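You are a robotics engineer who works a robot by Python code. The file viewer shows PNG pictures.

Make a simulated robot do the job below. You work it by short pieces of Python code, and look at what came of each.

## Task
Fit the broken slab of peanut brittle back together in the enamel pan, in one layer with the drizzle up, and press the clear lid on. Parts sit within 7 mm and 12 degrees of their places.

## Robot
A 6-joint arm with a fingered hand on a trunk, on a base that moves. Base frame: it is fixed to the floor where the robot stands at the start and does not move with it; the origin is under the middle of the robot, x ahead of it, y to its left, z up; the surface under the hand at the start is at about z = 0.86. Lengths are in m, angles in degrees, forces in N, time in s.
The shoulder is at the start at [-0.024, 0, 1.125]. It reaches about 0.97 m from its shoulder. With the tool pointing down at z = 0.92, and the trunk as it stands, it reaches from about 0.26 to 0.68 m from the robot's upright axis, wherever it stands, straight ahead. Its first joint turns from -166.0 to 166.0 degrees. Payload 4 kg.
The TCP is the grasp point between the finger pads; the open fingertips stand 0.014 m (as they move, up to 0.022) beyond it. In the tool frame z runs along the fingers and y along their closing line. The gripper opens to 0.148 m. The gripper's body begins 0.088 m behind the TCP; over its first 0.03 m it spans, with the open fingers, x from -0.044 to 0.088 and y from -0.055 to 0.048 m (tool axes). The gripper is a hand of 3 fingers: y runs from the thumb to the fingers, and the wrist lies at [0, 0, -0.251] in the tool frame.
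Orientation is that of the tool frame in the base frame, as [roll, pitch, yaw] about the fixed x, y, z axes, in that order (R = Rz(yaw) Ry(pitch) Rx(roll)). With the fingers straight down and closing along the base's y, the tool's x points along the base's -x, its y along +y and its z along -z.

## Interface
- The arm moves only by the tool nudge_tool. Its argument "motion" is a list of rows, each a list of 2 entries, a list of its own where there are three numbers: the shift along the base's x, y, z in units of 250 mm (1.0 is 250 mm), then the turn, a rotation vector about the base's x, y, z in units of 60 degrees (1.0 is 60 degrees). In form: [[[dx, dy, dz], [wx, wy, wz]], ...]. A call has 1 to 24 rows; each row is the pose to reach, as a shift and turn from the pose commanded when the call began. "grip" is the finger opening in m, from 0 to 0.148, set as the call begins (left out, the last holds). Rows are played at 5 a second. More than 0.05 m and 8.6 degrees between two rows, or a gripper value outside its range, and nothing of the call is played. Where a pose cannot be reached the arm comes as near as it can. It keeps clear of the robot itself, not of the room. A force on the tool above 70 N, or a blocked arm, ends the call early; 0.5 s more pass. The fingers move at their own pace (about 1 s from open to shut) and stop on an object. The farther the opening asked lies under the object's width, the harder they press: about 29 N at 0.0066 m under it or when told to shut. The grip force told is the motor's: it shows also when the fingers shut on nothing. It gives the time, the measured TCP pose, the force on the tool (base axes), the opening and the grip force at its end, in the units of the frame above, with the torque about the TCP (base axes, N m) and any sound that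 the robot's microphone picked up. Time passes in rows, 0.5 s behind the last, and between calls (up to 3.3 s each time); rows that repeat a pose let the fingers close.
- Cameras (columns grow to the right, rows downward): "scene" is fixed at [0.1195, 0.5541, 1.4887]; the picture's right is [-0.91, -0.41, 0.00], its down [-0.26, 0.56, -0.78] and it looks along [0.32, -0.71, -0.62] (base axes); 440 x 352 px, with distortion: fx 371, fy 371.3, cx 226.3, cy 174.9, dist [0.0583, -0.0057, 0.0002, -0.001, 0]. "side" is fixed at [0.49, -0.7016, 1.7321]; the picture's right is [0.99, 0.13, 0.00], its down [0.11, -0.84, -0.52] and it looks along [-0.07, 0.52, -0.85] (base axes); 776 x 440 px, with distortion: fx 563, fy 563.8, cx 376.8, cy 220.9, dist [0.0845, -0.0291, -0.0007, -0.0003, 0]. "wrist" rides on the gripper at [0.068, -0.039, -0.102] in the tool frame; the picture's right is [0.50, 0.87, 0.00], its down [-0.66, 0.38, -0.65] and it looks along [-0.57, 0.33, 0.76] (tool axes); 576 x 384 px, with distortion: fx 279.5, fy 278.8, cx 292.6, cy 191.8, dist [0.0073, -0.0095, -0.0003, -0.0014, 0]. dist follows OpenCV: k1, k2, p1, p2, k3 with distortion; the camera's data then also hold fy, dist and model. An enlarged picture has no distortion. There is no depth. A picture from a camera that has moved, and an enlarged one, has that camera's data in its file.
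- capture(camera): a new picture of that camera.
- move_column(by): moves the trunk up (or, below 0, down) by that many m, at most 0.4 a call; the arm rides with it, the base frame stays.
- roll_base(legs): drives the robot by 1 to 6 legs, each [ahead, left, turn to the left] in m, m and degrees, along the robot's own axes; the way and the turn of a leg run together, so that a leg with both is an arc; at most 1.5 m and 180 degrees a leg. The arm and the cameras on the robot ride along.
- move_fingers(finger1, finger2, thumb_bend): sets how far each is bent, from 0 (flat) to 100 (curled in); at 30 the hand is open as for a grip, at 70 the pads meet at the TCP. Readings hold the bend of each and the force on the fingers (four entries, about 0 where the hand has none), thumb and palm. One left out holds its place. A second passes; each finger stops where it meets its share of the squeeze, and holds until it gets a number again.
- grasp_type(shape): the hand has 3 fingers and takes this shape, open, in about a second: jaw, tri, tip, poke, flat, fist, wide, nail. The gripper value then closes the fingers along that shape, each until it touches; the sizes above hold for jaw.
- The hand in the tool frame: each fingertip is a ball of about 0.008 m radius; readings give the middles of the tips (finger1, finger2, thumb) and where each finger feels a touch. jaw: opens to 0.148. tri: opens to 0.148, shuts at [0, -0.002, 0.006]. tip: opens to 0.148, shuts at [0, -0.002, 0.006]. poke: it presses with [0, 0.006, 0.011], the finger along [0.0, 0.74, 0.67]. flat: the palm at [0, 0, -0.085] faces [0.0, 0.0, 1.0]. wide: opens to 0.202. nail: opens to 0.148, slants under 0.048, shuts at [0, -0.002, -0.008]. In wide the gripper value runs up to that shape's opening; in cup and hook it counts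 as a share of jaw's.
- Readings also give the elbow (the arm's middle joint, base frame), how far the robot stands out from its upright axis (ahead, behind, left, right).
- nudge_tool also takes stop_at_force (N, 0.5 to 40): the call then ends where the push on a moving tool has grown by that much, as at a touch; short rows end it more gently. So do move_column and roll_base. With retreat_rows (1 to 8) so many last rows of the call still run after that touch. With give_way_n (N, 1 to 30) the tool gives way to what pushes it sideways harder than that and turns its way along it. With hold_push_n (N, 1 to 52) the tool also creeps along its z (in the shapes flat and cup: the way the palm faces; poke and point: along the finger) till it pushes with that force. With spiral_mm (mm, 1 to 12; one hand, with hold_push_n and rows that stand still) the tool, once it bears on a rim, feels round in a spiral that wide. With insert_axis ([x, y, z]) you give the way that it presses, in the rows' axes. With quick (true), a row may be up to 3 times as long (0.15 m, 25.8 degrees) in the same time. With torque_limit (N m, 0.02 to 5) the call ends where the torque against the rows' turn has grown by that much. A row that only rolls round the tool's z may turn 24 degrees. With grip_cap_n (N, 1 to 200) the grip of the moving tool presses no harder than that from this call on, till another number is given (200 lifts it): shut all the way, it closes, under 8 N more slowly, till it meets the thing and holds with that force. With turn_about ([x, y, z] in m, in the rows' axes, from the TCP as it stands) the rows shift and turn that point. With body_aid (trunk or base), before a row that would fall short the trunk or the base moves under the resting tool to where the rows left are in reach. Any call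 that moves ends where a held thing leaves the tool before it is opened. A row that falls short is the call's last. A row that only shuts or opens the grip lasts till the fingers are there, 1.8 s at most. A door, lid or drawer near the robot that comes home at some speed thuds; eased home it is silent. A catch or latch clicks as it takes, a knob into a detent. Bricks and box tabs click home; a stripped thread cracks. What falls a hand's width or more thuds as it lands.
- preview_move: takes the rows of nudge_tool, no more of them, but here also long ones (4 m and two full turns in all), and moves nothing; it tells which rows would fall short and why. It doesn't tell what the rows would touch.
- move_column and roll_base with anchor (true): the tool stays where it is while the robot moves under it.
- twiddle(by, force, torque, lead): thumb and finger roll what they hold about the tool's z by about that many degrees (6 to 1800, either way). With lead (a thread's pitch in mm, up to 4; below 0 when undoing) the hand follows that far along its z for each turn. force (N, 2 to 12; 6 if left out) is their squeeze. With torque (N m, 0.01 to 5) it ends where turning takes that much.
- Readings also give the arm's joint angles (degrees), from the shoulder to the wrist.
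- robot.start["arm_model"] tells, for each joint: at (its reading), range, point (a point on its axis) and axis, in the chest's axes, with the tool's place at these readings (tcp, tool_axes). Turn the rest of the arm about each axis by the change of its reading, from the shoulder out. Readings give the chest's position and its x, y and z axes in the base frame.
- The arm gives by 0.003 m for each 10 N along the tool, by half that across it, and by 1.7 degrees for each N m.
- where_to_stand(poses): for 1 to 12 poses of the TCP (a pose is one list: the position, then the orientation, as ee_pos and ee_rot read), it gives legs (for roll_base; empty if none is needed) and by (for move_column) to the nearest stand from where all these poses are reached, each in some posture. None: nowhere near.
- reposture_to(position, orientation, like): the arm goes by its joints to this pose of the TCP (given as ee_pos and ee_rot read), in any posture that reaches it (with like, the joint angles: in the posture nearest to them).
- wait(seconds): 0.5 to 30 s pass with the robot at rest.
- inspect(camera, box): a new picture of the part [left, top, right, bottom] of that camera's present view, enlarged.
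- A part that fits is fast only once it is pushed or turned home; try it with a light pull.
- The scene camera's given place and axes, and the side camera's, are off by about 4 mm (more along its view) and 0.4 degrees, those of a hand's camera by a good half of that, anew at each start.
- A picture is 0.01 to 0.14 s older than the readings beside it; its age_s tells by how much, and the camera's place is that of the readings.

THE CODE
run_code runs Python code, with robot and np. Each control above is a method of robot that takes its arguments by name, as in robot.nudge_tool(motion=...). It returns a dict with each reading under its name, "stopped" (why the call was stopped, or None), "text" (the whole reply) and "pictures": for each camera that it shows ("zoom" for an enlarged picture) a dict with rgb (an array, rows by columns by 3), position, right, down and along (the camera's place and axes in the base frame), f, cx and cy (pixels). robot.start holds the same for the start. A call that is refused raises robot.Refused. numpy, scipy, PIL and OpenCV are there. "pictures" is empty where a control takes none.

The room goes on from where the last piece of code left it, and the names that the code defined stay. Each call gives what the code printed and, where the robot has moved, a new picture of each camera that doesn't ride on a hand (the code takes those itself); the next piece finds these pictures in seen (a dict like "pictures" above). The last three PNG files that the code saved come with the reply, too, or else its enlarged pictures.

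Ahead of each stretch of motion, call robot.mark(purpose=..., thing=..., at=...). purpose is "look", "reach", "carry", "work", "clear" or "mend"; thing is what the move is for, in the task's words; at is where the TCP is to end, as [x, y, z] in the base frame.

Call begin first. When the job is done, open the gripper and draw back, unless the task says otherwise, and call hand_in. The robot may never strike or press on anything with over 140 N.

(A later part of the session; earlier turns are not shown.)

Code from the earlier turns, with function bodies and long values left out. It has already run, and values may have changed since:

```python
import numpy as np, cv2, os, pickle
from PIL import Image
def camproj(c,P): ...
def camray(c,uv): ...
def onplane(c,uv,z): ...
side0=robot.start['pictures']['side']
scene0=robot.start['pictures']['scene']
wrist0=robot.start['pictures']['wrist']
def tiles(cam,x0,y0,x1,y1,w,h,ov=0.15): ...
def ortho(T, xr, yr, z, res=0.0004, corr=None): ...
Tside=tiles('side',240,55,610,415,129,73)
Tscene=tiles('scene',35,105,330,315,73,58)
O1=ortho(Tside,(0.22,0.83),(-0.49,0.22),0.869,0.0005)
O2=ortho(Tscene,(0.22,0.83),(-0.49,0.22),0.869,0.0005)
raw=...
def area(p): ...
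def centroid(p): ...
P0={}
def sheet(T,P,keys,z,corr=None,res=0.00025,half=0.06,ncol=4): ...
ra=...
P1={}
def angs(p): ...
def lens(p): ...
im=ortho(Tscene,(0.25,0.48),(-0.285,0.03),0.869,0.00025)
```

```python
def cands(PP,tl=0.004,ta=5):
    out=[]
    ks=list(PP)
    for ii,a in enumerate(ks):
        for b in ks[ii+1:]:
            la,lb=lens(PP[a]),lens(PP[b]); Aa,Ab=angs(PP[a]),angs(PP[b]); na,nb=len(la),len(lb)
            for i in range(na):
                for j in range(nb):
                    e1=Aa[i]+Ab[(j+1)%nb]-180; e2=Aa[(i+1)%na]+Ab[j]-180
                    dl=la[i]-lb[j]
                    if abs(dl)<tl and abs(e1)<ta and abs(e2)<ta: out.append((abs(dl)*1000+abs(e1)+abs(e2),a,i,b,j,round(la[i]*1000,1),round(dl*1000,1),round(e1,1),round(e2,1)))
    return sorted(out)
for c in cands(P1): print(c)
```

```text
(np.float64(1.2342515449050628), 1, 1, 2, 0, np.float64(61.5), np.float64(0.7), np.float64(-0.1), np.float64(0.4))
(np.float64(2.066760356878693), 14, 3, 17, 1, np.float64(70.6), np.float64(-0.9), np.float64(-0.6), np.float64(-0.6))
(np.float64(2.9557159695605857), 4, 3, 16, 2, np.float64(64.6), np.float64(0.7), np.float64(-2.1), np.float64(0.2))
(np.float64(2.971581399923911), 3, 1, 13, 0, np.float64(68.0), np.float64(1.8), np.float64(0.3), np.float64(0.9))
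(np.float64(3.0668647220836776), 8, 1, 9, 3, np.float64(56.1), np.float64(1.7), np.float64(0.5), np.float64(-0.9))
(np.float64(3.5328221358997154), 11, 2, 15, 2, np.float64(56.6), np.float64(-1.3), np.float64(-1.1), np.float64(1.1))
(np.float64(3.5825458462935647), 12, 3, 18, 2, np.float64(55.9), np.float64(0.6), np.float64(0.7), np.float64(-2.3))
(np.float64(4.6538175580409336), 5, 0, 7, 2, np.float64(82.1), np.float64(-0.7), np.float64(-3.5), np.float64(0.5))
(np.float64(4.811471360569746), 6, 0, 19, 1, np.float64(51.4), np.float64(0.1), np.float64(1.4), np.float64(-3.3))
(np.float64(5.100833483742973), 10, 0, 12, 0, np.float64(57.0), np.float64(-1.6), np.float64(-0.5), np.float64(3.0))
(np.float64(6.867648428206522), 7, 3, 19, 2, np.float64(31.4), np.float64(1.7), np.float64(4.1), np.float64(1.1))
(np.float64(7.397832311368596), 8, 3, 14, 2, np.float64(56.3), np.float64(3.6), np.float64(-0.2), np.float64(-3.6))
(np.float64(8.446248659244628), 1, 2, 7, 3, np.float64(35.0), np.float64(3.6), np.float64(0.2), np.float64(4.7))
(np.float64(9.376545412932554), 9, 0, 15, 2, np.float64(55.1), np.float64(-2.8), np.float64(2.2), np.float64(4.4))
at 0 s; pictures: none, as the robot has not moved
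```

```python
def rot(a): return np.array([[np.cos(a),-np.sin(a)],[np.sin(a),np.cos(a)]])
def tf(T,p): return np.asarray(p)@rot(T[0]).T+np.array(T[1:])
def comp(A,B): 
    t=tf(A,np.array(B[1:])); return (A[0]+B[0],t[0],t[1])
def inv(A):
    t=-rot(-A[0])@np.array(A[1:]); return (-A[0],t[0],t[1])
def edge_tf(pa,i,pb,j,gap=0.001):
    a0,a1=pa[i],pa[(i+1)%len(pa)]; b0,b1=pb[j],pb[(j+1)%len(pb)]
    da=a1-a0; db=b0-b1
    th=np.arctan2(da[1],da[0])-np.arctan2(db[1],db[0])
    n=np.array([da[1],-da[0]])/np.linalg.norm(da)
    t=(a0+a1)/2+gap*n-rot(th)@((b0+b1)/2)
    return (th,t[0],t[1])
def simplify(p,ta=9,tl=0.004):
    p=list(map(np.array,p))
    ch=True
    while ch:
        ch=False; P=np.array(p); L=lens(P); A=angs(P)
        for i in range(len(p)):
            if L[i]<tl:
                m=(p[i]+p[(i+1)%len(p)])/2; p[i]=m; del p[(i+1)%len(p)]; ch=True; break
        if ch: continue
        for i in range(len(p)):
            if abs(abs(A[i])-180)<ta: del p[i]; ch=True; break
    return np.array(p)
def merge(Ga,i,Gb,j):
    pa,pb=Ga['poly'],Gb['poly']; T=edge_tf(pa,i,pb,j); q=tf(T,pb)
    poly=np.vstack([np.roll(pa,-(i+1),0),np.roll(q,-(j+1),0)])
    mem=dict(Ga['mem']); mem.update({k:comp(T,v) for k,v in Gb['mem'].items()})
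    return {'poly':simplify(poly),'mem':mem}
RES=0.00025
OB=ortho(Tside,(0.22,0.83),(-0.49,0.22),0.869,RES)
def render(mem,PP,res=0.0004,pad=0.008,label=True,poly=None,src=None):
    allp=np.vstack([tf(T,PP[k]) for k,T in mem.items()]); lo=allp.min(0)-pad; hi=allp.max(0)+pad
    xs=np.arange(lo[0],hi[0],res); ys=np.arange(hi[1],lo[1],-res); X,Y=np.meshgrid(xs,ys); Q=np.stack([X,Y],-1)
    out=np.full(X.shape+(3,),200,np.uint8)
    px=lambda p:np.c_[(p[:,0]-lo[0])/res,(hi[1]-p[:,1])/res]
    for k,T in mem.items():
        S=tf(inv(T),Q); im=cv2.remap(OB if src is None else src,((S[...,0]-0.22)/RES).astype(np.float32),((0.22-S[...,1])/RES).astype(np.float32),cv2.INTER_LINEAR)
        m=np.zeros(X.shape,np.uint8); cv2.fillPoly(m,[np.round(px(tf(T,PP[k]))*16).astype(np.int32)],1,shift=4)
        out[m>0]=im[m>0]
    if label:
        for k,T in mem.items():
            c=px(tf(T,centroid(PP[k]))[None])[0]; cv2.putText(out,str(k),(int(c[0])-8,int(c[1])+6),0,0.6,(0,0,255),2)
    if poly is not None:
        for i,c in enumerate(px(poly)): cv2.putText(out,str(i),(int(c[0])-4,int(c[1])+4),0,0.5,(0,120,0),2)
    return out
def montage(ims,ncol):
    h=max(i.shape[0] for i in ims); w=max(i.shape[1] for i in ims)
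    o=np.full((h*((len(ims)+ncol-1)//ncol),w*ncol,3),255,np.uint8)
    for n,i in enumerate(ims): o[(n//ncol)*h:(n//ncol)*h+i.shape[0],(n%ncol)*w:(n%ncol)*w+i.shape[1]]=i
    return o
G={k:{'poly':P1[k],'mem':{k:(0,0,0)}} for k in P1}
H={}
for a,i,b,j in [(1,1,2,0),(14,3,17,1),(4,3,16,2),(3,1,13,0),(8,1,9,3),(11,2,15,2),(12,3,18,2),(5,0,7,2),(6,0,19,1)]:
    H[f'{a}_{b}']=merge(G[a],i,G[b],j)
H['10']=G[10]
for k,g in H.items(): print(k,'len',np.round(lens(g['poly'])*1000,1),'ang',np.round(angs(g['poly']),1))
for c in cands({k:g['poly'] for k,g in H.items()},0.005,6): print([x if not isinstance(x,np.floating) else round(float(x),1) for x in c])
Image.fromarray(montage([render(g['mem'],P1,poly=g['poly']) for g in H.values()],4)).save('a.png')
```

```text
1_2 len [64.2 51.4 59.6 72.8] ang [ 79.5  95.5 104.5  80.4]
14_17 len [ 31.7 104.3  91.1  88.6] ang [126.5  90.3  68.4  74.8]
4_16 len [ 89.8  72.9  30.4 110.9] ang [ 48.7  99.2 102.7 109.4]
3_13 len [ 91.9 106.6  58.7  86.7] ang [116.4  47.7 131.2  64.7]
8_9 len [ 56.3 100.7  65.3  56.8] ang [ 90.   85.6  52.5 131.9]
11_15 len [ 17.7 102.5  87.5 139.2] ang [ 85.7 126.   93.7  54.6]
12_18 len [58.6 15.7 75.1 32.1 66.8] ang [ 98.8 130.9 100.1 121.5  88.8]
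5_7 len [ 87.5  67.5  77.3 105.7] ang [ 63.4 115.8  90.1  90.7]
6_19 len [66.9 72.9 38.  35.2] ang [ 91.1  56.9  79.9 132. ]
10 len [57.  56.7 74.9] ang [48.6 82.4 49. ]
[1.3, '3_13', 3, '5_7', 0, 86.7, -0.7, 0.5, -0.1]
[3.3, '12_18', 0, '10', 0, 58.6, 1.6, 1.2, -0.5]
[3.8, '12_18', 2, '6_19', 1, 75.1, 2.2, 0.0, -1.6]
[4.0, '8_9', 1, '11_15', 1, 100.7, -1.7, -0.7, -1.6]
[4.6, '1_2', 3, '4_16', 1, 72.8, -0.1, 3.2, -1.3]
[8.6, '1_2', 0, '12_18', 4, 64.2, -2.6, -1.7, 4.3]
at 0 s; pictures: a.png
```

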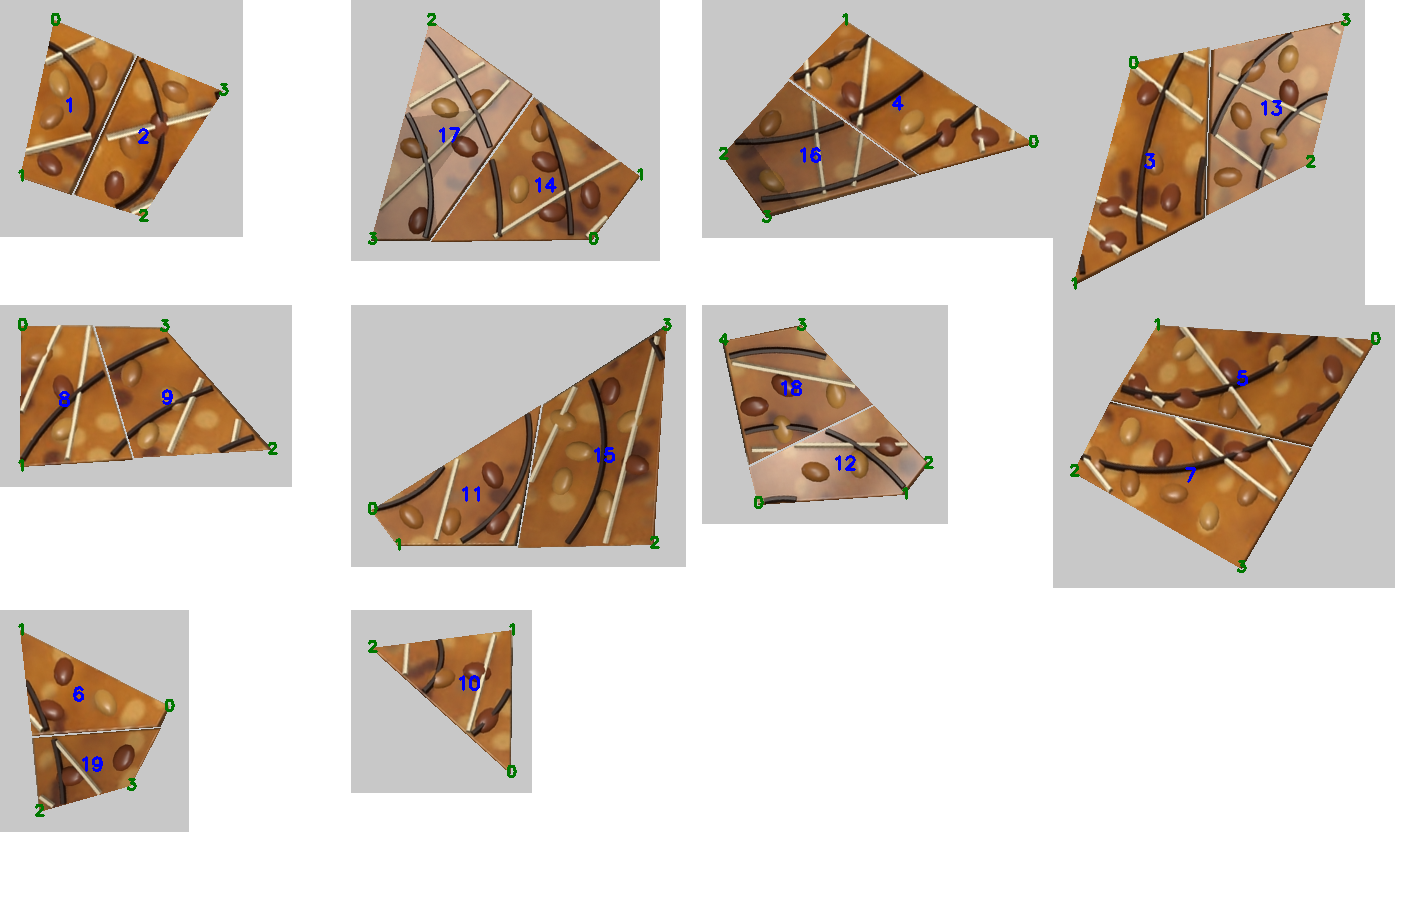

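```python
H2={}
H2['A']=merge(H['3_13'],3,H['5_7'],0)
H2['B']=merge(H['12_18'],2,H['6_19'],1)
H2['B2']=merge(H['12_18'],0,H['10'],0)
H2['C']=merge(H['8_9'],1,H['11_15'],1)
H2['D']=merge(H['1_2'],3,H['4_16'],1)
H2['E']=H['14_17'];H2['10']=H['10'];H2['6_19']=H['6_19']
for k,g in H2.items(): print(k,'len',np.round(lens(g['poly'])*1000,1),'ang',np.round(angs(g['poly']),1))
for c in cands({k:g['poly'] for k,g in H2.items()},0.006,7): print([x if not isinstance(x,np.floating) else round(float(x),1) for x in c])
Image.fromarray(montage([render(g['mem'],P1,poly=g['poly']) for g in H2.values()],3)).save('a.png')
```

```text
A len [106.6 127.2  77.3 198.3] ang [ 47.8 131.4  90.4  90.4]
B len [ 66.8  58.6  54.9  35.2 100.3] ang [ 87.5  98.8 130.  133.   90.8]
B2 len [ 75.1  32.1 124.6  91.9] ang [ 99.7 121.5  89.   49.8]
C len [ 56.8 144.8 139.2  84.3] ang [131.6  89.9  54.1  84.4]
D len [ 51.4  90.9 110.9 155. ] ang [ 94.7 105.5 111.6  48.2]
E len [ 31.7 104.3  91.1  88.6] ang [126.5  90.3  68.4  74.8]
10 len [57.  56.7 74.9] ang [48.6 82.4 49. ]
6_19 len [66.9 72.9 38.  35.2] ang [ 91.1  56.9  79.9 132. ]
[0.4, 'D', 1, 'E', 2, 90.9, -0.1, 0.3, 0.0]
[4.1, 'B2', 0, '6_19', 1, 75.1, 2.2, -0.4, -1.6]
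[4.2, 'B', 1, '10', 0, 58.6, 1.6, 1.2, -1.4]
[4.5, 'A', 1, 'B2', 2, 127.2, 2.6, 1.2, -0.6]
[12.5, 'B2', 3, 'E', 3, 91.9, 3.3, -3.7, -5.5]
at 0 s; pictures: a.png
```

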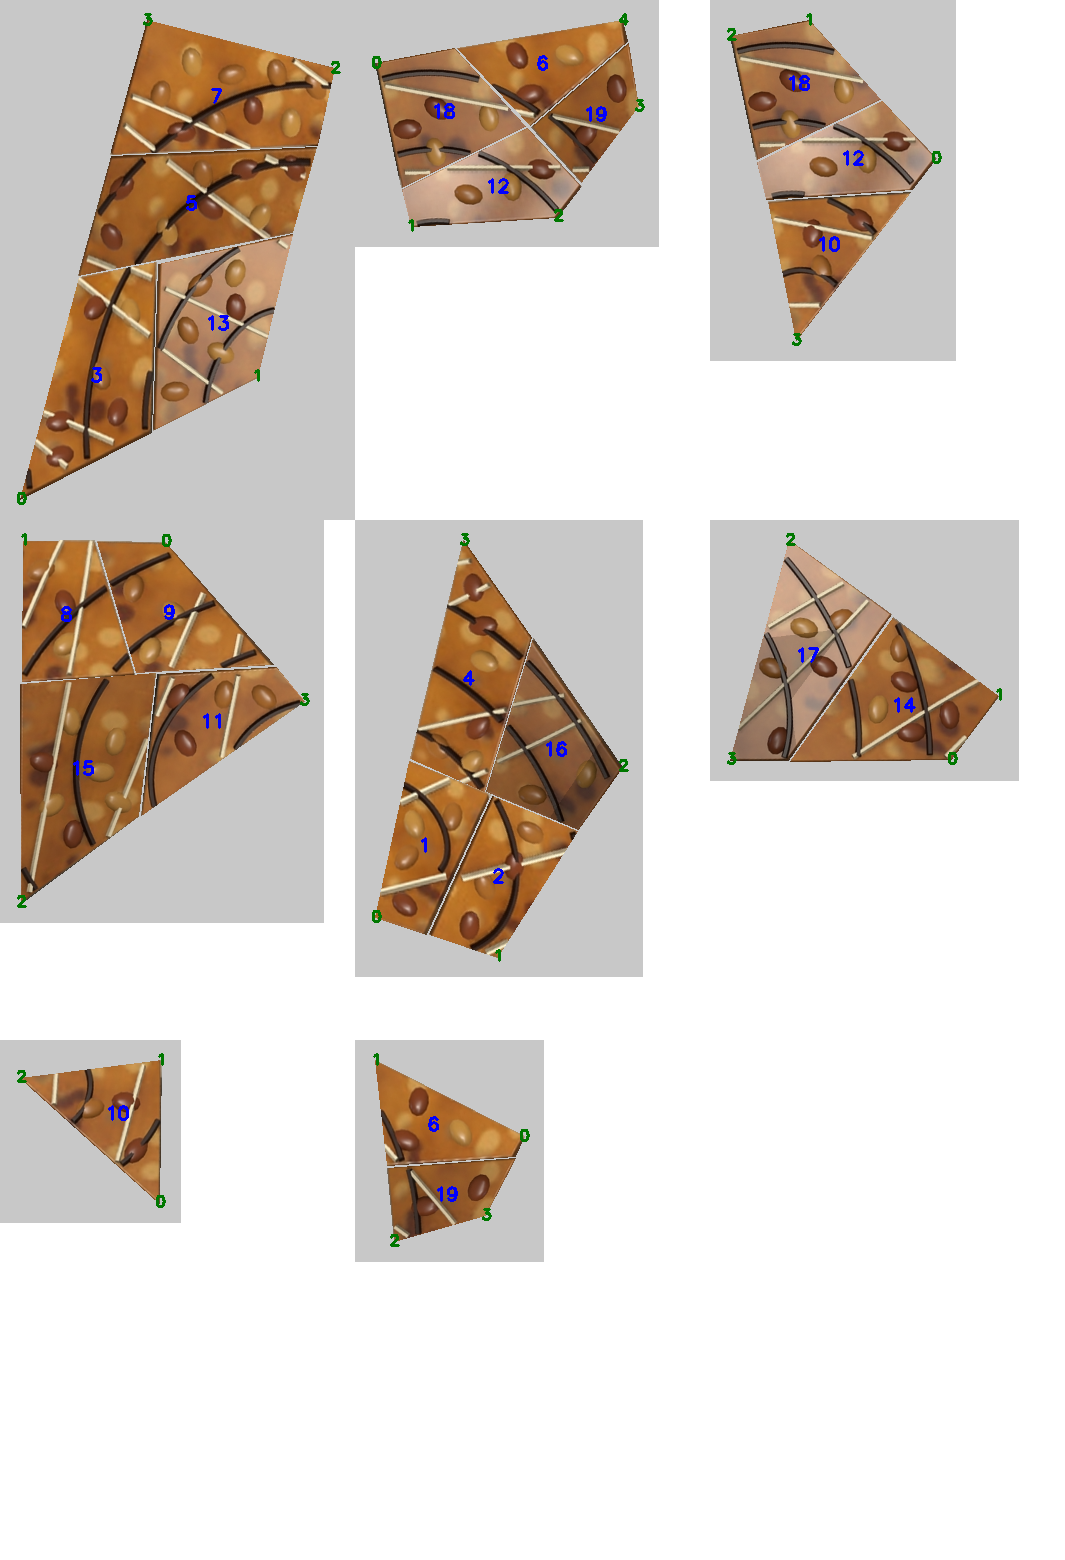

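```python
H3={}
B3=merge(H2['B2'],0,H['6_19'],1); print(np.round(lens(B3['poly'])*1000,1))
jb=int(np.argmin(abs(lens(B3['poly'])-0.125)))
H3['AB']=merge(H2['A'],1,B3,jb)
H3['DE']=merge(H2['D'],1,H2['E'],2)
H3['C']=H2['C']
for k,g in H3.items(): print(k,'len',np.round(lens(g['poly'])*1000,1),'ang',np.round(angs(g['poly']),1))
for c in cands({k:g['poly'] for k,g in H3.items()},0.008,8): print([x if not isinstance(x,np.floating) else round(float(x),1) for x in c])
Image.fromarray(montage([render(g['mem'],P1,poly=g['poly']) for g in H3.values()],3)).save('a.png')
```

```text
[124.6 131.1  35.2 100.3]
AB len [198.3 239.3  35.2 178.7] ang [ 88.9  48.1 132.6  90.4]
DE len [155.  141.   31.7 216.1] ang [ 48.3  95.  126.5  90.2]
C len [ 56.8 144.8 139.2  84.3] ang [131.6  89.9  54.1  84.4]
[2.8, 'DE', 1, 'C', 2, 141.0, 1.7, -0.6, 0.5]
at 0 s; pictures: a.png
```

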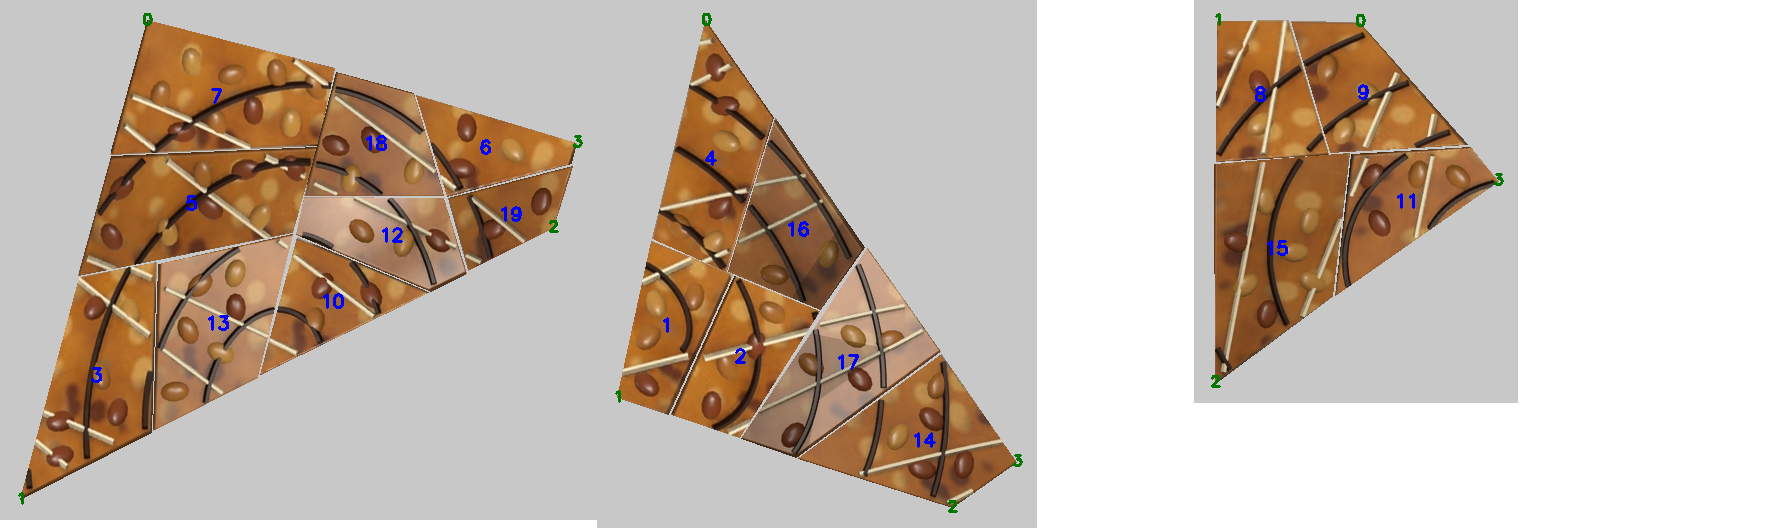

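```python
CDE=merge(H3['DE'],1,H3['C'],2); print(np.round(lens(CDE['poly'])*1000,1),np.round(angs(CDE['poly']),1))
j=int(np.argmin(abs(lens(CDE['poly'])-0.24)))
ALL=merge(H3['AB'],1,CDE,j); print(np.round(lens(ALL['poly'])*1000,1),np.round(angs(ALL['poly']),1))
p=ALL['poly']; i=int(np.argmax(lens(p))); d=p[(i+1)%4]-p[i]; th=np.pi/2-np.arctan2(d[1],d[0]); c=p.mean(0)
T0=(th,*(-rot(th)@c))
SOL={k:comp(T0,T) for k,T in ALL['mem'].items()}
Image.fromarray(render(SOL,P1,res=0.00025)).save('a.png')
from scipy.spatial.transform import Rotation as Rot
def Rof(r): return Rot.from_euler('xyz',r['ee_rot'],degrees=True).as_matrix()
def tipsW(r): return np.array(r['ee_pos'])+np.array(r['fingertips'])@Rof(r).T
tw=tipsW(robot.start); print(tw)
ims=[]
for cam,c0,w,h in [('side',side0,129,73),('scene',scene0,73,58)]:
    uv=camproj(c0,tw); print(uv)
    for t,u in zip(tw,uv):
        z=robot.inspect(camera=cam,box=[int(u[0]-w/2),int(u[1]-h/2),int(u[0]-w/2)+w,int(u[1]-h/2)+h])['pictures']['zoom']
        im=z['rgb'].copy(); q=camproj(z,t); rr=0.008*z['f']/np.linalg.norm(t-z['position'])
        cv2.circle(im,(int(q[0]),int(q[1])),int(rr),(255,0,0),1,cv2.LINE_AA); ims.append(im)
Image.fromarray(montage(ims,3)).save('b.png')
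```

```text
[216.1 240.4  56.8 177.8] [ 90.6  47.9 131.4  90.1]
[178.7 256.2 177.8 251.6] [91.1 88.7 89.8 90.4]
[[ 0.1796     -0.19688994  1.11297122]
 [ 0.322      -0.19649046  1.11327192]
 [ 0.2503     -0.32008923  1.11245619]]
[[208.67075797 124.48386699]
 [307.19577257 135.06526276]
 [234.77017133 201.83056123]]
[[347.59794519 106.17429211]
 [282.64534036  93.83428739]
 [327.06033266  78.36444624]]
at 0 s; pictures: a.png
```

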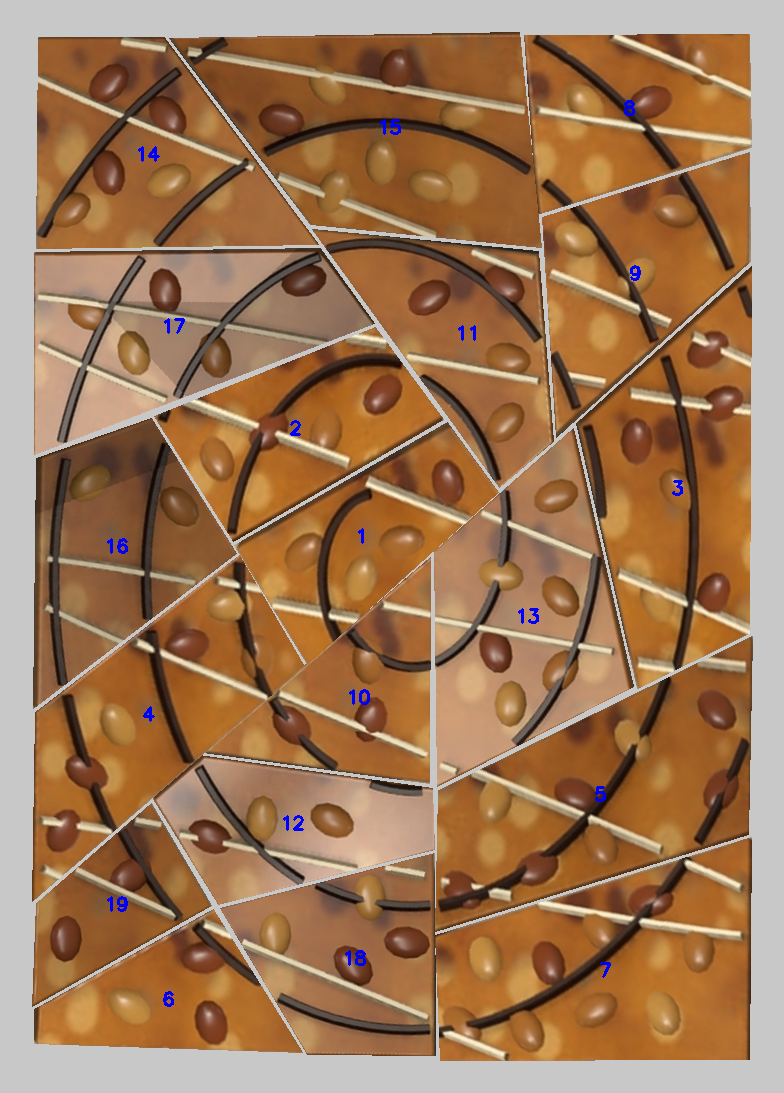

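View /workdir/runs/start0/b.png

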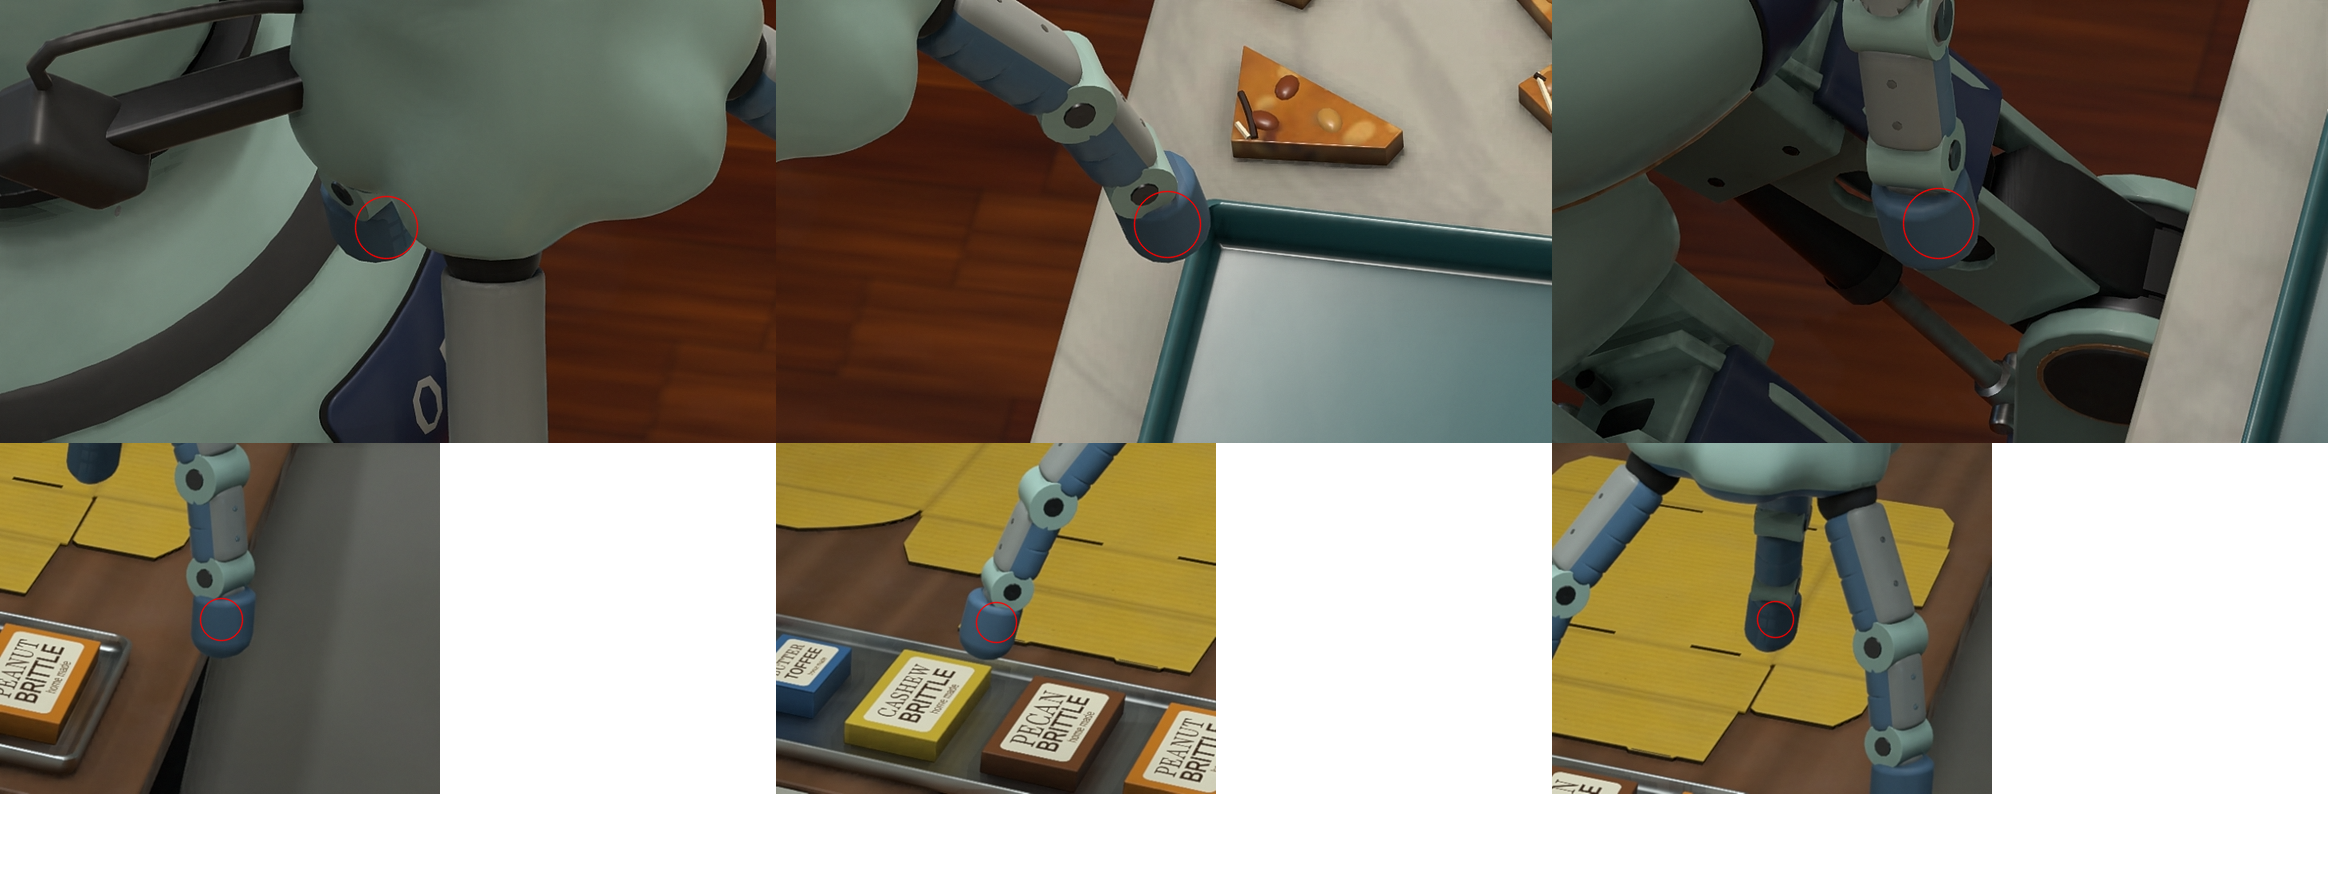

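```python
ims=[]
uv=camproj(wrist0,tw); print(uv)
for t,u in zip(tw,uv):
    w,h=(192,128)
    x0=int(np.clip(u[0]-w/2,0,576-w)); y0=int(np.clip(u[1]-h/2,0,384-h))
    z=robot.inspect(camera='wrist',box=[x0,y0,x0+w,y0+h])['pictures']['zoom']
    im=z['rgb'].copy()
    # sphere outline
    v=t-z['position']; D=np.linalg.norm(v); v/=D; a=np.cross(v,[0,0,1]); a/=np.linalg.norm(a); b=np.cross(v,a)
    ph=np.linspace(0,2*np.pi,60); C=t+0.008*(np.outer(np.cos(ph),a)+np.outer(np.sin(ph),b))
    cv2.polylines(im,[np.round(camproj(z,C)).astype(np.int32)],True,(255,0,0),1,cv2.LINE_AA)
    ims.append(np.clip(im.astype(float)*1.8,0,255).astype(np.uint8))
Image.fromarray(montage(ims,2)).save('a.png')
for k in [5,15,19,1,6,16]:
    c=centroid(P1[k]); 
    d=(np.array([c[0],c[1],0.875])-np.array(robot.start['ee_pos']))/0.25
    r=robot.preview_move(motion=[[list(d),[0,0,0]]]); print(k,np.round(c,3),r['text'])
poses=[[*centroid(P1[k]),0.875,180,0,180] for k in [5,15,19,1,6,16]]+[[0.28,-0.01,0.875,180,0,180],[0.28,-0.25,0.875,180,0,180],[0.28,-0.12,0.95,180,0,180]]
print(robot.where_to_stand(poses=[[float(x) for x in p] for p in poses])['text'])
```

```text
[[478.45051726  77.99523869]
 [292.92908955 266.89438935]
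 [105.39447218  76.7170445 ]]
5 [0.72  0.118] would fall short: row 1 (row 1: the arm is stretched; short by 0.035 m and 0.0 degrees; no clear posture reaches the last pose from here; it does with the base 0.1 m ahead and 0.0 to the left; it does with the tool turned by [21.0, -21.0, 0.0] degrees about the base axes; with body_aid the robot looks for a place from which the rows are in reach)
fingertips at the last pose, as now bent (base frame): [[0.648, 0.158, 0.87], [0.79, 0.158, 0.87], [0.719, 0.035, 0.87]]
15 [ 0.722 -0.332] would fall short: row 1 (row 1: the arm is stretched; short by 0.108 m and 0.0 degrees; no clear posture reaches the last pose from here; it does with the base 0.2 m ahead and 0.0 to the left; with body_aid the robot looks for a place from which the rows are in reach)
fingertips at the last pose, as now bent (base frame): [[0.65, -0.292, 0.87], [0.792, -0.292, 0.87], [0.721, -0.415, 0.87]]
19 [ 0.668 -0.43 ] would fall short: row 1 (row 1: the arm is stretched; short by 0.104 m and 0.0 degrees; no clear posture reaches the last pose from here; it does with the base 0.2 m ahead and 0.0 to the left; with body_aid the robot looks for a place from which the rows are in reach)
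fingertips at the last pose, as now bent (base frame): [[0.597, -0.389, 0.87], [0.739, -0.389, 0.87], [0.668, -0.512, 0.87]]
1 [0.282 0.146] every row is in reach
fingertips at the last pose, as now bent (base frame): [[0.211, 0.186, 0.87], [0.353, 0.186, 0.87], [0.282, 0.063, 0.87]]
6 [0.29  0.057] every row is in reach
fingertips at the last pose, as now bent (base frame): [[0.219, 0.098, 0.87], [0.361, 0.098, 0.87], [0.29, -0.025, 0.87]]
16 [ 0.292 -0.417] every row is in reach
fingertips at the last pose, as now bent (base frame): [[0.221, -0.377, 0.87], [0.363, -0.377, 0.87], [0.292, -0.5, 0.87]]
legs: None
by: None
at 0 s; pictures: scene, side, a.png
```

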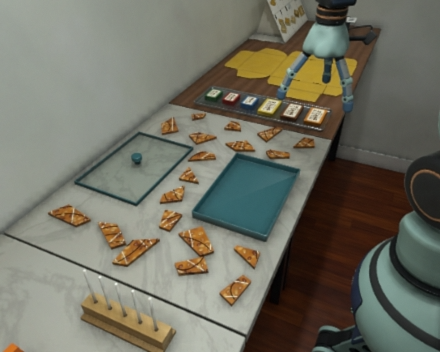

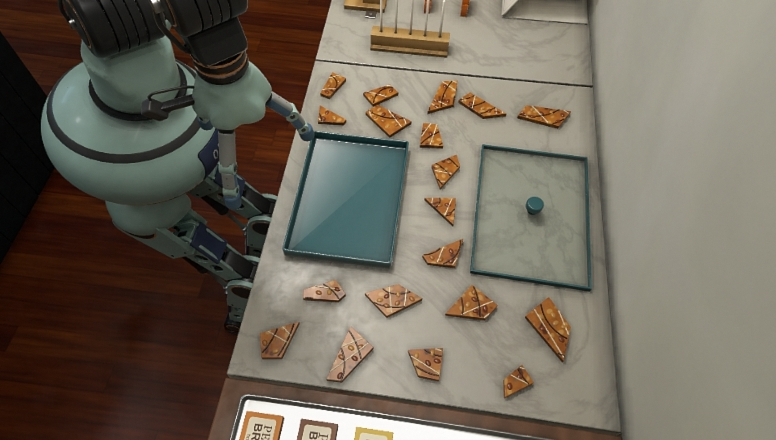

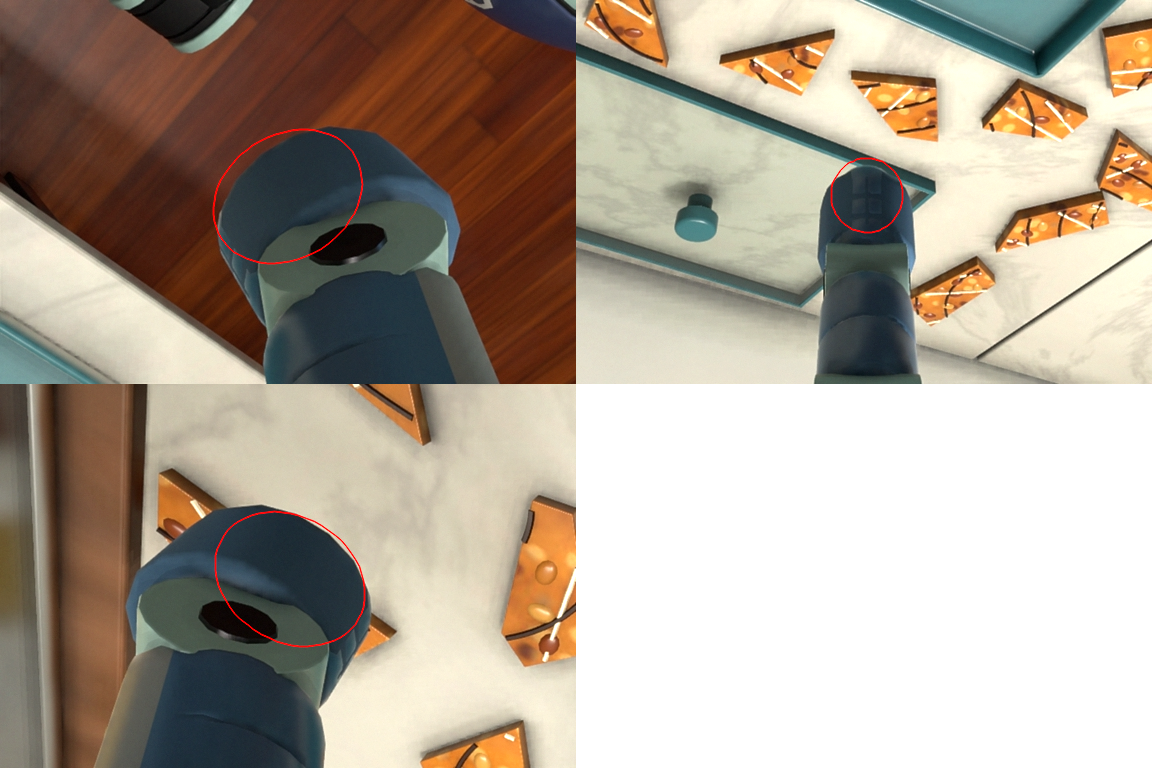

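```python
from scipy.optimize import least_squares
from scipy.ndimage import map_coordinates, gaussian_filter1d
SIZE={'side':(776,440),'scene':(440,352),'wrist':(576,384)}
def Rcam(c):
    R=np.array([c['right'],c['down'],c['along']],float); u,s,vt=np.linalg.svd(R); return u@vt
def corrcam(c,d):
    # d: rotvec (cam axes, rad), shift (cam axes, m)
    R=Rcam(c); R2=Rot.from_rotvec(d[:3]).as_matrix()@R
    o=dict(c); o['right'],o['down'],o['along']=R2; o['position']=np.array(c['position'])+np.array(d[3:6])@R; return o
CAL={'side':np.zeros(6),'scene':np.zeros(6),'wrist':np.zeros(6)}
def cc(c): return corrcam(c,CAL[c['name']])
def zoomon(cam,c0,pts,minw=None,margin=8):
    c0=dict(c0); c0['name']=cam
    uv=camproj(cc(c0),pts); W,Hh=SIZE[cam]
    lo=uv.min(0)-margin; hi=uv.max(0)+margin; ctr=(lo+hi)/2
    w=max(hi[0]-lo[0],(hi[1]-lo[1])*W/Hh,minw or W/6); w=min(w,W); h=w*Hh/W
    x0=int(np.clip(ctr[0]-w/2,0,W-w)); y0=int(np.clip(ctr[1]-h/2,0,Hh-h))
    z=robot.inspect(camera=cam,box=[x0,y0,int(x0+w),int(y0+h)])['pictures']['zoom']; z['name']=cam
    return z
def at(p,z): return np.c_[p,np.full(len(p),z)]
ZV={}
for k,p in P1.items():
    pts=np.vstack([at(p,0.87),at(p,0.85)])
    ZV[k]=[zoomon('side',side0,pts),zoomon('scene',scene0,pts)]
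    uv=camproj(wrist0,pts)
    if uv.min()>3 and uv[:,0].max()<573 and uv[:,1].max()<381 and k not in (16,17,1,5,15,19): ZV[k].append(zoomon('wrist',wrist0,pts))
print({k:len(v) for k,v in ZV.items()})
# rough start: matched corners in the scene top view (0.5 mm/px, z=0.869)
m={(3,0):(533,222),(5,2):(1096,151),(5,1):(1047,234),(7,1):(393,367),(1,1):(121,199),(1,0):(81,186),(9,1):(609,588),(10,0):(667,741),(13,0):(478,1118),(14,0):(663,1082),(15,1):(1032,1182),(19,1):(856,1318),(16,0):(111,1304),(18,1):(659,1297),(8,1):(605,393)}
obs=[]
for (k,i),(u,v) in m.items():
    A=np.array([*P1[k][i],0.869]); B=np.array([0.22+u*0.0005,0.22-v*0.0005,0.869])
    obs.append((camproj(side0,A),camproj(scene0,B)))
oa=np.array([o[0] for o in obs]); ob=np.array([o[1] for o in obs])
def f(x):
    a=onplane(corrcam(side0,x[:6]),oa,x[12]); b=onplane(corrcam(scene0,x[6:12]),ob,x[12])
    pri=np.array([0.004]*3+[0.003,0.003,0.005])
    return np.r_[(a-b)[:,:2].ravel()/0.0005,x[:6]/pri,x[6:12]/pri]
s=least_squares(f,np.r_[np.zeros(12),0.865],x_scale=0.001); print(np.round(s.x,4),np.round(s.fun[:30]*0.5,2))
```

```text
{1: 2, 2: 3, 3: 3, 4: 3, 5: 2, 6: 3, 7: 3, 8: 3, 9: 3, 10: 3, 11: 3, 12: 3, 13: 3, 14: 3, 15: 2, 16: 2, 17: 2, 18: 3, 19: 2}
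[ 2.700e-03  6.000e-04 -1.500e-03  1.600e-03 -1.300e-03 -1.500e-03
 -3.800e-03 -1.100e-03 -3.500e-03  1.800e-03  7.000e-04  2.700e-03
  8.639e-01] [-1.98 -1.58  0.42  0.7  -0.36  0.25  0.56  0.88  0.59  0.25  0.12  0.39
  0.61 -1.49  0.29 -0.24 -0.23  0.16  0.24  0.18 -0.03  0.03 -0.39 -0.26
 -0.24  0.13  0.34  0.2   0.03  0.36]
at 0 s; pictures: 121_zoom.png, 122_zoom.png, 123_zoom.png
```

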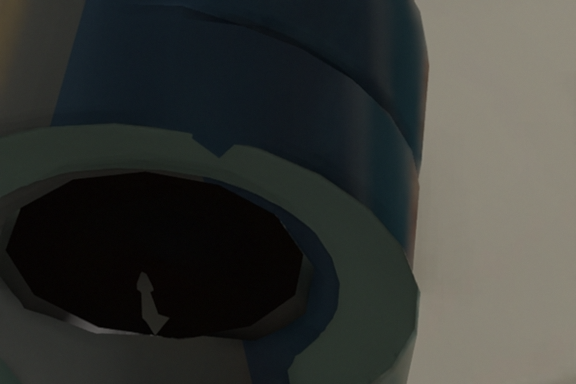

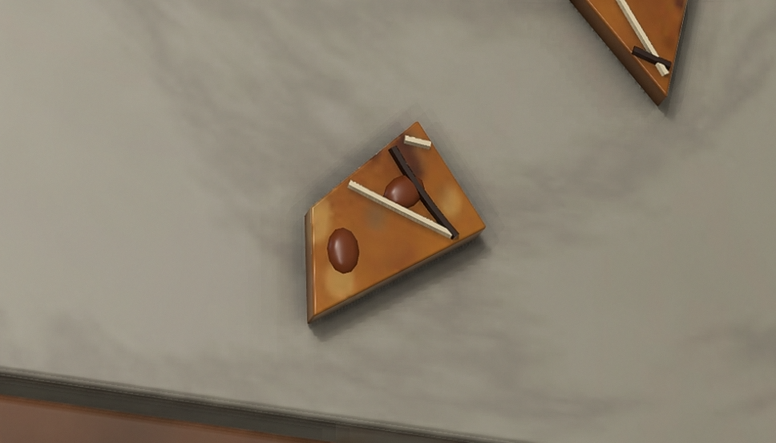

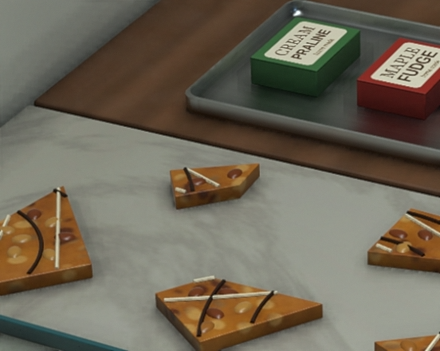

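```python
CAL['side']=s.x[:6].copy(); CAL['scene']=s.x[6:12].copy(); ZT=s.x[12]; TH=0.009
side0['name']='side'; scene0['name']='scene'; wrist0['name']='wrist'
PW={k:onplane(cc(side0),camproj(side0,at(p,0.869)),ZT)[:,:2] for k,p in P1.items()}
def chan(v,kind):
    key='_'+kind
    if key not in v:
        im=v['rgb'].astype(np.float32)
        v[key]={'sil':im[...,0]-1.1*im[...,2],'R':im[...,0],'G':im[...,1],'lum':im.mean(2),'teal':0.5*(im[...,1]+im[...,2])-im[...,0]}[kind]
    return v[key]
def find_edge(v,A,B,nout,kind,rng,sign=-1,ns=16,lo=0.12,hi=0.88,minc=6,sig=1.0,ok=None):
    """A,B 3D ends; nout 3D outward dir. returns pixel points on a robust line (value falls outward for sign=-1)"""
    c=cc(v); ts=np.linspace(lo,hi,ns); Pm=A+np.outer(ts,B-A); uv=camproj(c,Pm)
    d=uv[-1]-uv[0]; L=np.linalg.norm(d)
    if L<8: return None
    d/=L; n=np.array([d[1],-d[0]]); mid=Pm[ns//2]
    if (camproj(c,mid+0.001*nout)-camproj(c,mid))@n<0: n=-n
    scale=c['f']/((mid-c['position'])@c['along']); R=max(3,rng*scale)
    ss=np.arange(-R-4,R+4.01,0.25); im=chan(v,kind); h,w=im.shape
    res=[]
    for t,u,pm in zip(ts,uv,Pm):
        if ok is not None and not ok(pm): continue
        if u[0]<R+5 or u[1]<R+5 or u[0]>w-R-6 or u[1]>h-R-6: continue
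        pr=0
        for o in (-1.5,0,1.5):
            q=u+o*d+np.outer(ss,n); pr=pr+map_coordinates(im,[q[:,1],q[:,0]],order=1)/3
        g=sign*gaussian_filter1d(pr,4*sig,order=1)*4; g2=g.copy(); g2[abs(ss)>R]=-1e9
        i=int(np.argmax(g2))
        if g[i]*2.5*sig<minc or abs(ss[i])>R-0.3: continue
        res.append((t,ss[i],u+ss[i]*n))
    if len(res)<4: return None
    T=np.array([r[0] for r in res]); S=np.array([r[1] for r in res]); U=np.array([r[2] for r in res])
    best=None; tol=max(0.7,0.00012*scale)
    for a in range(len(T)):
        for b in range(a+2,len(T)):
            m=(S[b]-S[a])/(T[b]-T[a]); e=abs(S-S[a]-m*(T-T[a])); sc=np.sum(np.maximum(0,1-(e/tol)**2))
            if best is None or sc>best[0]: best=(sc,e<tol)
    inl=best[1]
    if inl.sum()<max(4,0.4*len(T)): return None
    pf=np.polyfit(T[inl],S[inl],1); t2=np.array([T[inl].min(),T[inl].max()]); t2=t2.mean()+(t2-t2.mean())*0.8
    u2=camproj(c,A+np.outer(t2,B-A))+np.outer(np.polyval(pf,t2),n)
    return u2,inl.sum()/ns
def line_res(c,A,B,uv):
    # distance (m, at the line's range) of the pixel rays from the line AB
    r=camray(c,uv); nrm=np.cross(A-c['position'],B-c['position']); nrm/=np.linalg.norm(nrm)
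    return (r@nrm)*np.linalg.norm((A+B)/2-c['position'])
def piece_edges(v,p,zt,th,rng):
    out=[]; c=cc(v); n=len(p)
    for i in range(n):
        a,b=p[i],p[(i+1)%n]; e=(b-a)/np.linalg.norm(b-a); no=np.array([e[1],-e[0],0])
        A=np.r_[a,zt]; B=np.r_[b,zt]; vd=c['position']-(A+B)/2; vd/=np.linalg.norm(vd); f=vd@no
        dz=np.array([0,0,th])
        if f<-0.01:
            r=find_edge(v,A,B,no,'sil',rng,minc=15)
            if r: out.append((i,0,r[0],r[1]))
        elif f>0.25:
            r=find_edge(v,A-dz,B-dz,no,'sil',min(rng,0.4*th*f),minc=6)
            if r: out.append((i,1,r[0],r[1]))
            r=find_edge(v,A,B,no,'R',min(rng,0.4*th*f),minc=10)
            if r: out.append((i,2,r[0],r[1]))
    return out
def BA(iters=3,rngs=(0.003,0.0015,0.0008),cams=('side','scene')):
    global ZT,TH
    keys=sorted(PW); off=np.cumsum([0]+[PW[k].size for k in keys])
    for rng in rngs:
        O=[]
        for n,k in enumerate(keys):
            for v in ZV[k]:
                if v['name'] in cams:
                    for e in piece_edges(v,PW[k],ZT,TH,rng): O.append((n,k,v)+e)
        names=['side','scene','wrist']
        # rays in camera axes
        RC=np.array([camray(o[2],o[5])@Rcam(o[2]).T for o in O]); R0=np.array([Rcam(o[2]) for o in O]); C0=np.array([o[2]['position'] for o in O]); ci=np.array([names.index(o[2]['name']) for o in O])
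        ia=np.array([off[o[0]]//2+o[3] for o in O]); ib=np.array([off[o[0]]//2+(o[3]+1)%len(PW[o[1]]) for o in O]); ty=np.array([o[4] for o in O]); wt=np.sqrt([o[6] for o in O])
        def f(x):
            D=x[:18].reshape(3,6); zt,th,bv=x[18:21]; V=x[21:].reshape(-1,2)
            dR=Rot.from_rotvec(D[:,:3]).as_matrix()[ci]; R=dR@R0; C=C0+np.einsum('ni,nij->nj',D[ci,3:],R0)
            z=np.where(ty==1,zt-th,np.where(ty==2,zt+bv,zt))
            A=np.c_[V[ia],z]-C; B=np.c_[V[ib],z]-C; N=np.cross(A,B); N/=np.linalg.norm(N,axis=1,keepdims=True)
            r=np.einsum('nki,nij,nj->nk',RC,R,N)*(np.linalg.norm((A+B)/2,axis=1)*wt)[:,None]
            pri=np.array([[0.004]*3+[0.003,0.003,0.005]]*2+[[0.0025]*3+[0.0015,0.0015,0.003]])
            return np.r_[r.ravel()/0.00015,(D/pri).ravel(),bv/0.001,(x[21:]-x0[21:])/0.003]
        x0=np.r_[np.concatenate([CAL[n] for n in names]),ZT,TH,0,np.concatenate([PW[k].ravel() for k in keys])]
        s=least_squares(f,x0,x_scale=0.001,loss='soft_l1')
        for i,nm in enumerate(names): CAL[nm]=s.x[6*i:6*i+6].copy()
        ZT,TH=s.x[18:20]
        for n,k in enumerate(keys): PW[k]=s.x[21+off[n]:21+off[n+1]].reshape(-1,2).copy()
        r=s.fun[:2*len(O)].reshape(-1,2)*0.15
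        print(len(O),'zt',round(ZT,5),'th',round(TH,5),'bv',round(s.x[20],5),'med res mm',[np.round(np.median(abs(r[ci==i])),3) for i in range(3) if (ci==i).any()],'n>0.5',(abs(r).max(1)>0.5).sum())
    return O,r
O,r=BA()
print(CAL)
def overlay(v,polys,zt,th):
    im=v['rgb'].copy(); c=cc(v)
    for p in polys:
        cv2.polylines(im,[np.round(camproj(c,at(p,zt))*16).astype(np.int32)],True,(0,255,0),1,cv2.LINE_AA,4)
        if th: cv2.polylines(im,[np.round(camproj(c,at(p,zt-th))*16).astype(np.int32)],True,(0,120,255),1,cv2.LINE_AA,4)
    return im
Image.fromarray(montage([overlay(ZV[k][j],[PW[k]],ZT,TH) for k in (7,13) for j in range(3)],3)).resize((1746,664)).save('a.png')
```

```text
193 zt 0.86627 th 0.00825 bv -9e-05 med res mm [np.float64(0.054), np.float64(0.037)] n>0.5 0
194 zt 0.86634 th 0.00824 bv -8e-05 med res mm [np.float64(0.056), np.float64(0.036)] n>0.5 1
194 zt 0.86642 th 0.00825 bv -9e-05 med res mm [np.float64(0.056), np.float64(0.037)] n>0.5 1
{'side': array([-0.00011858, -0.00071107, -0.00087823,  0.00094985,  0.00061968,
       -0.00134392]), 'scene': array([-0.00484154, -0.00057499, -0.00318233,  0.00160085, -0.00023947,
        0.00123273]), 'wrist': array([ 6.57584684e-23,  2.98074717e-22, -1.09636947e-22,  6.82260326e-23,
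       -2.05806025e-22, -2.19560791e-22])}
at 0 s; pictures: a.png
```

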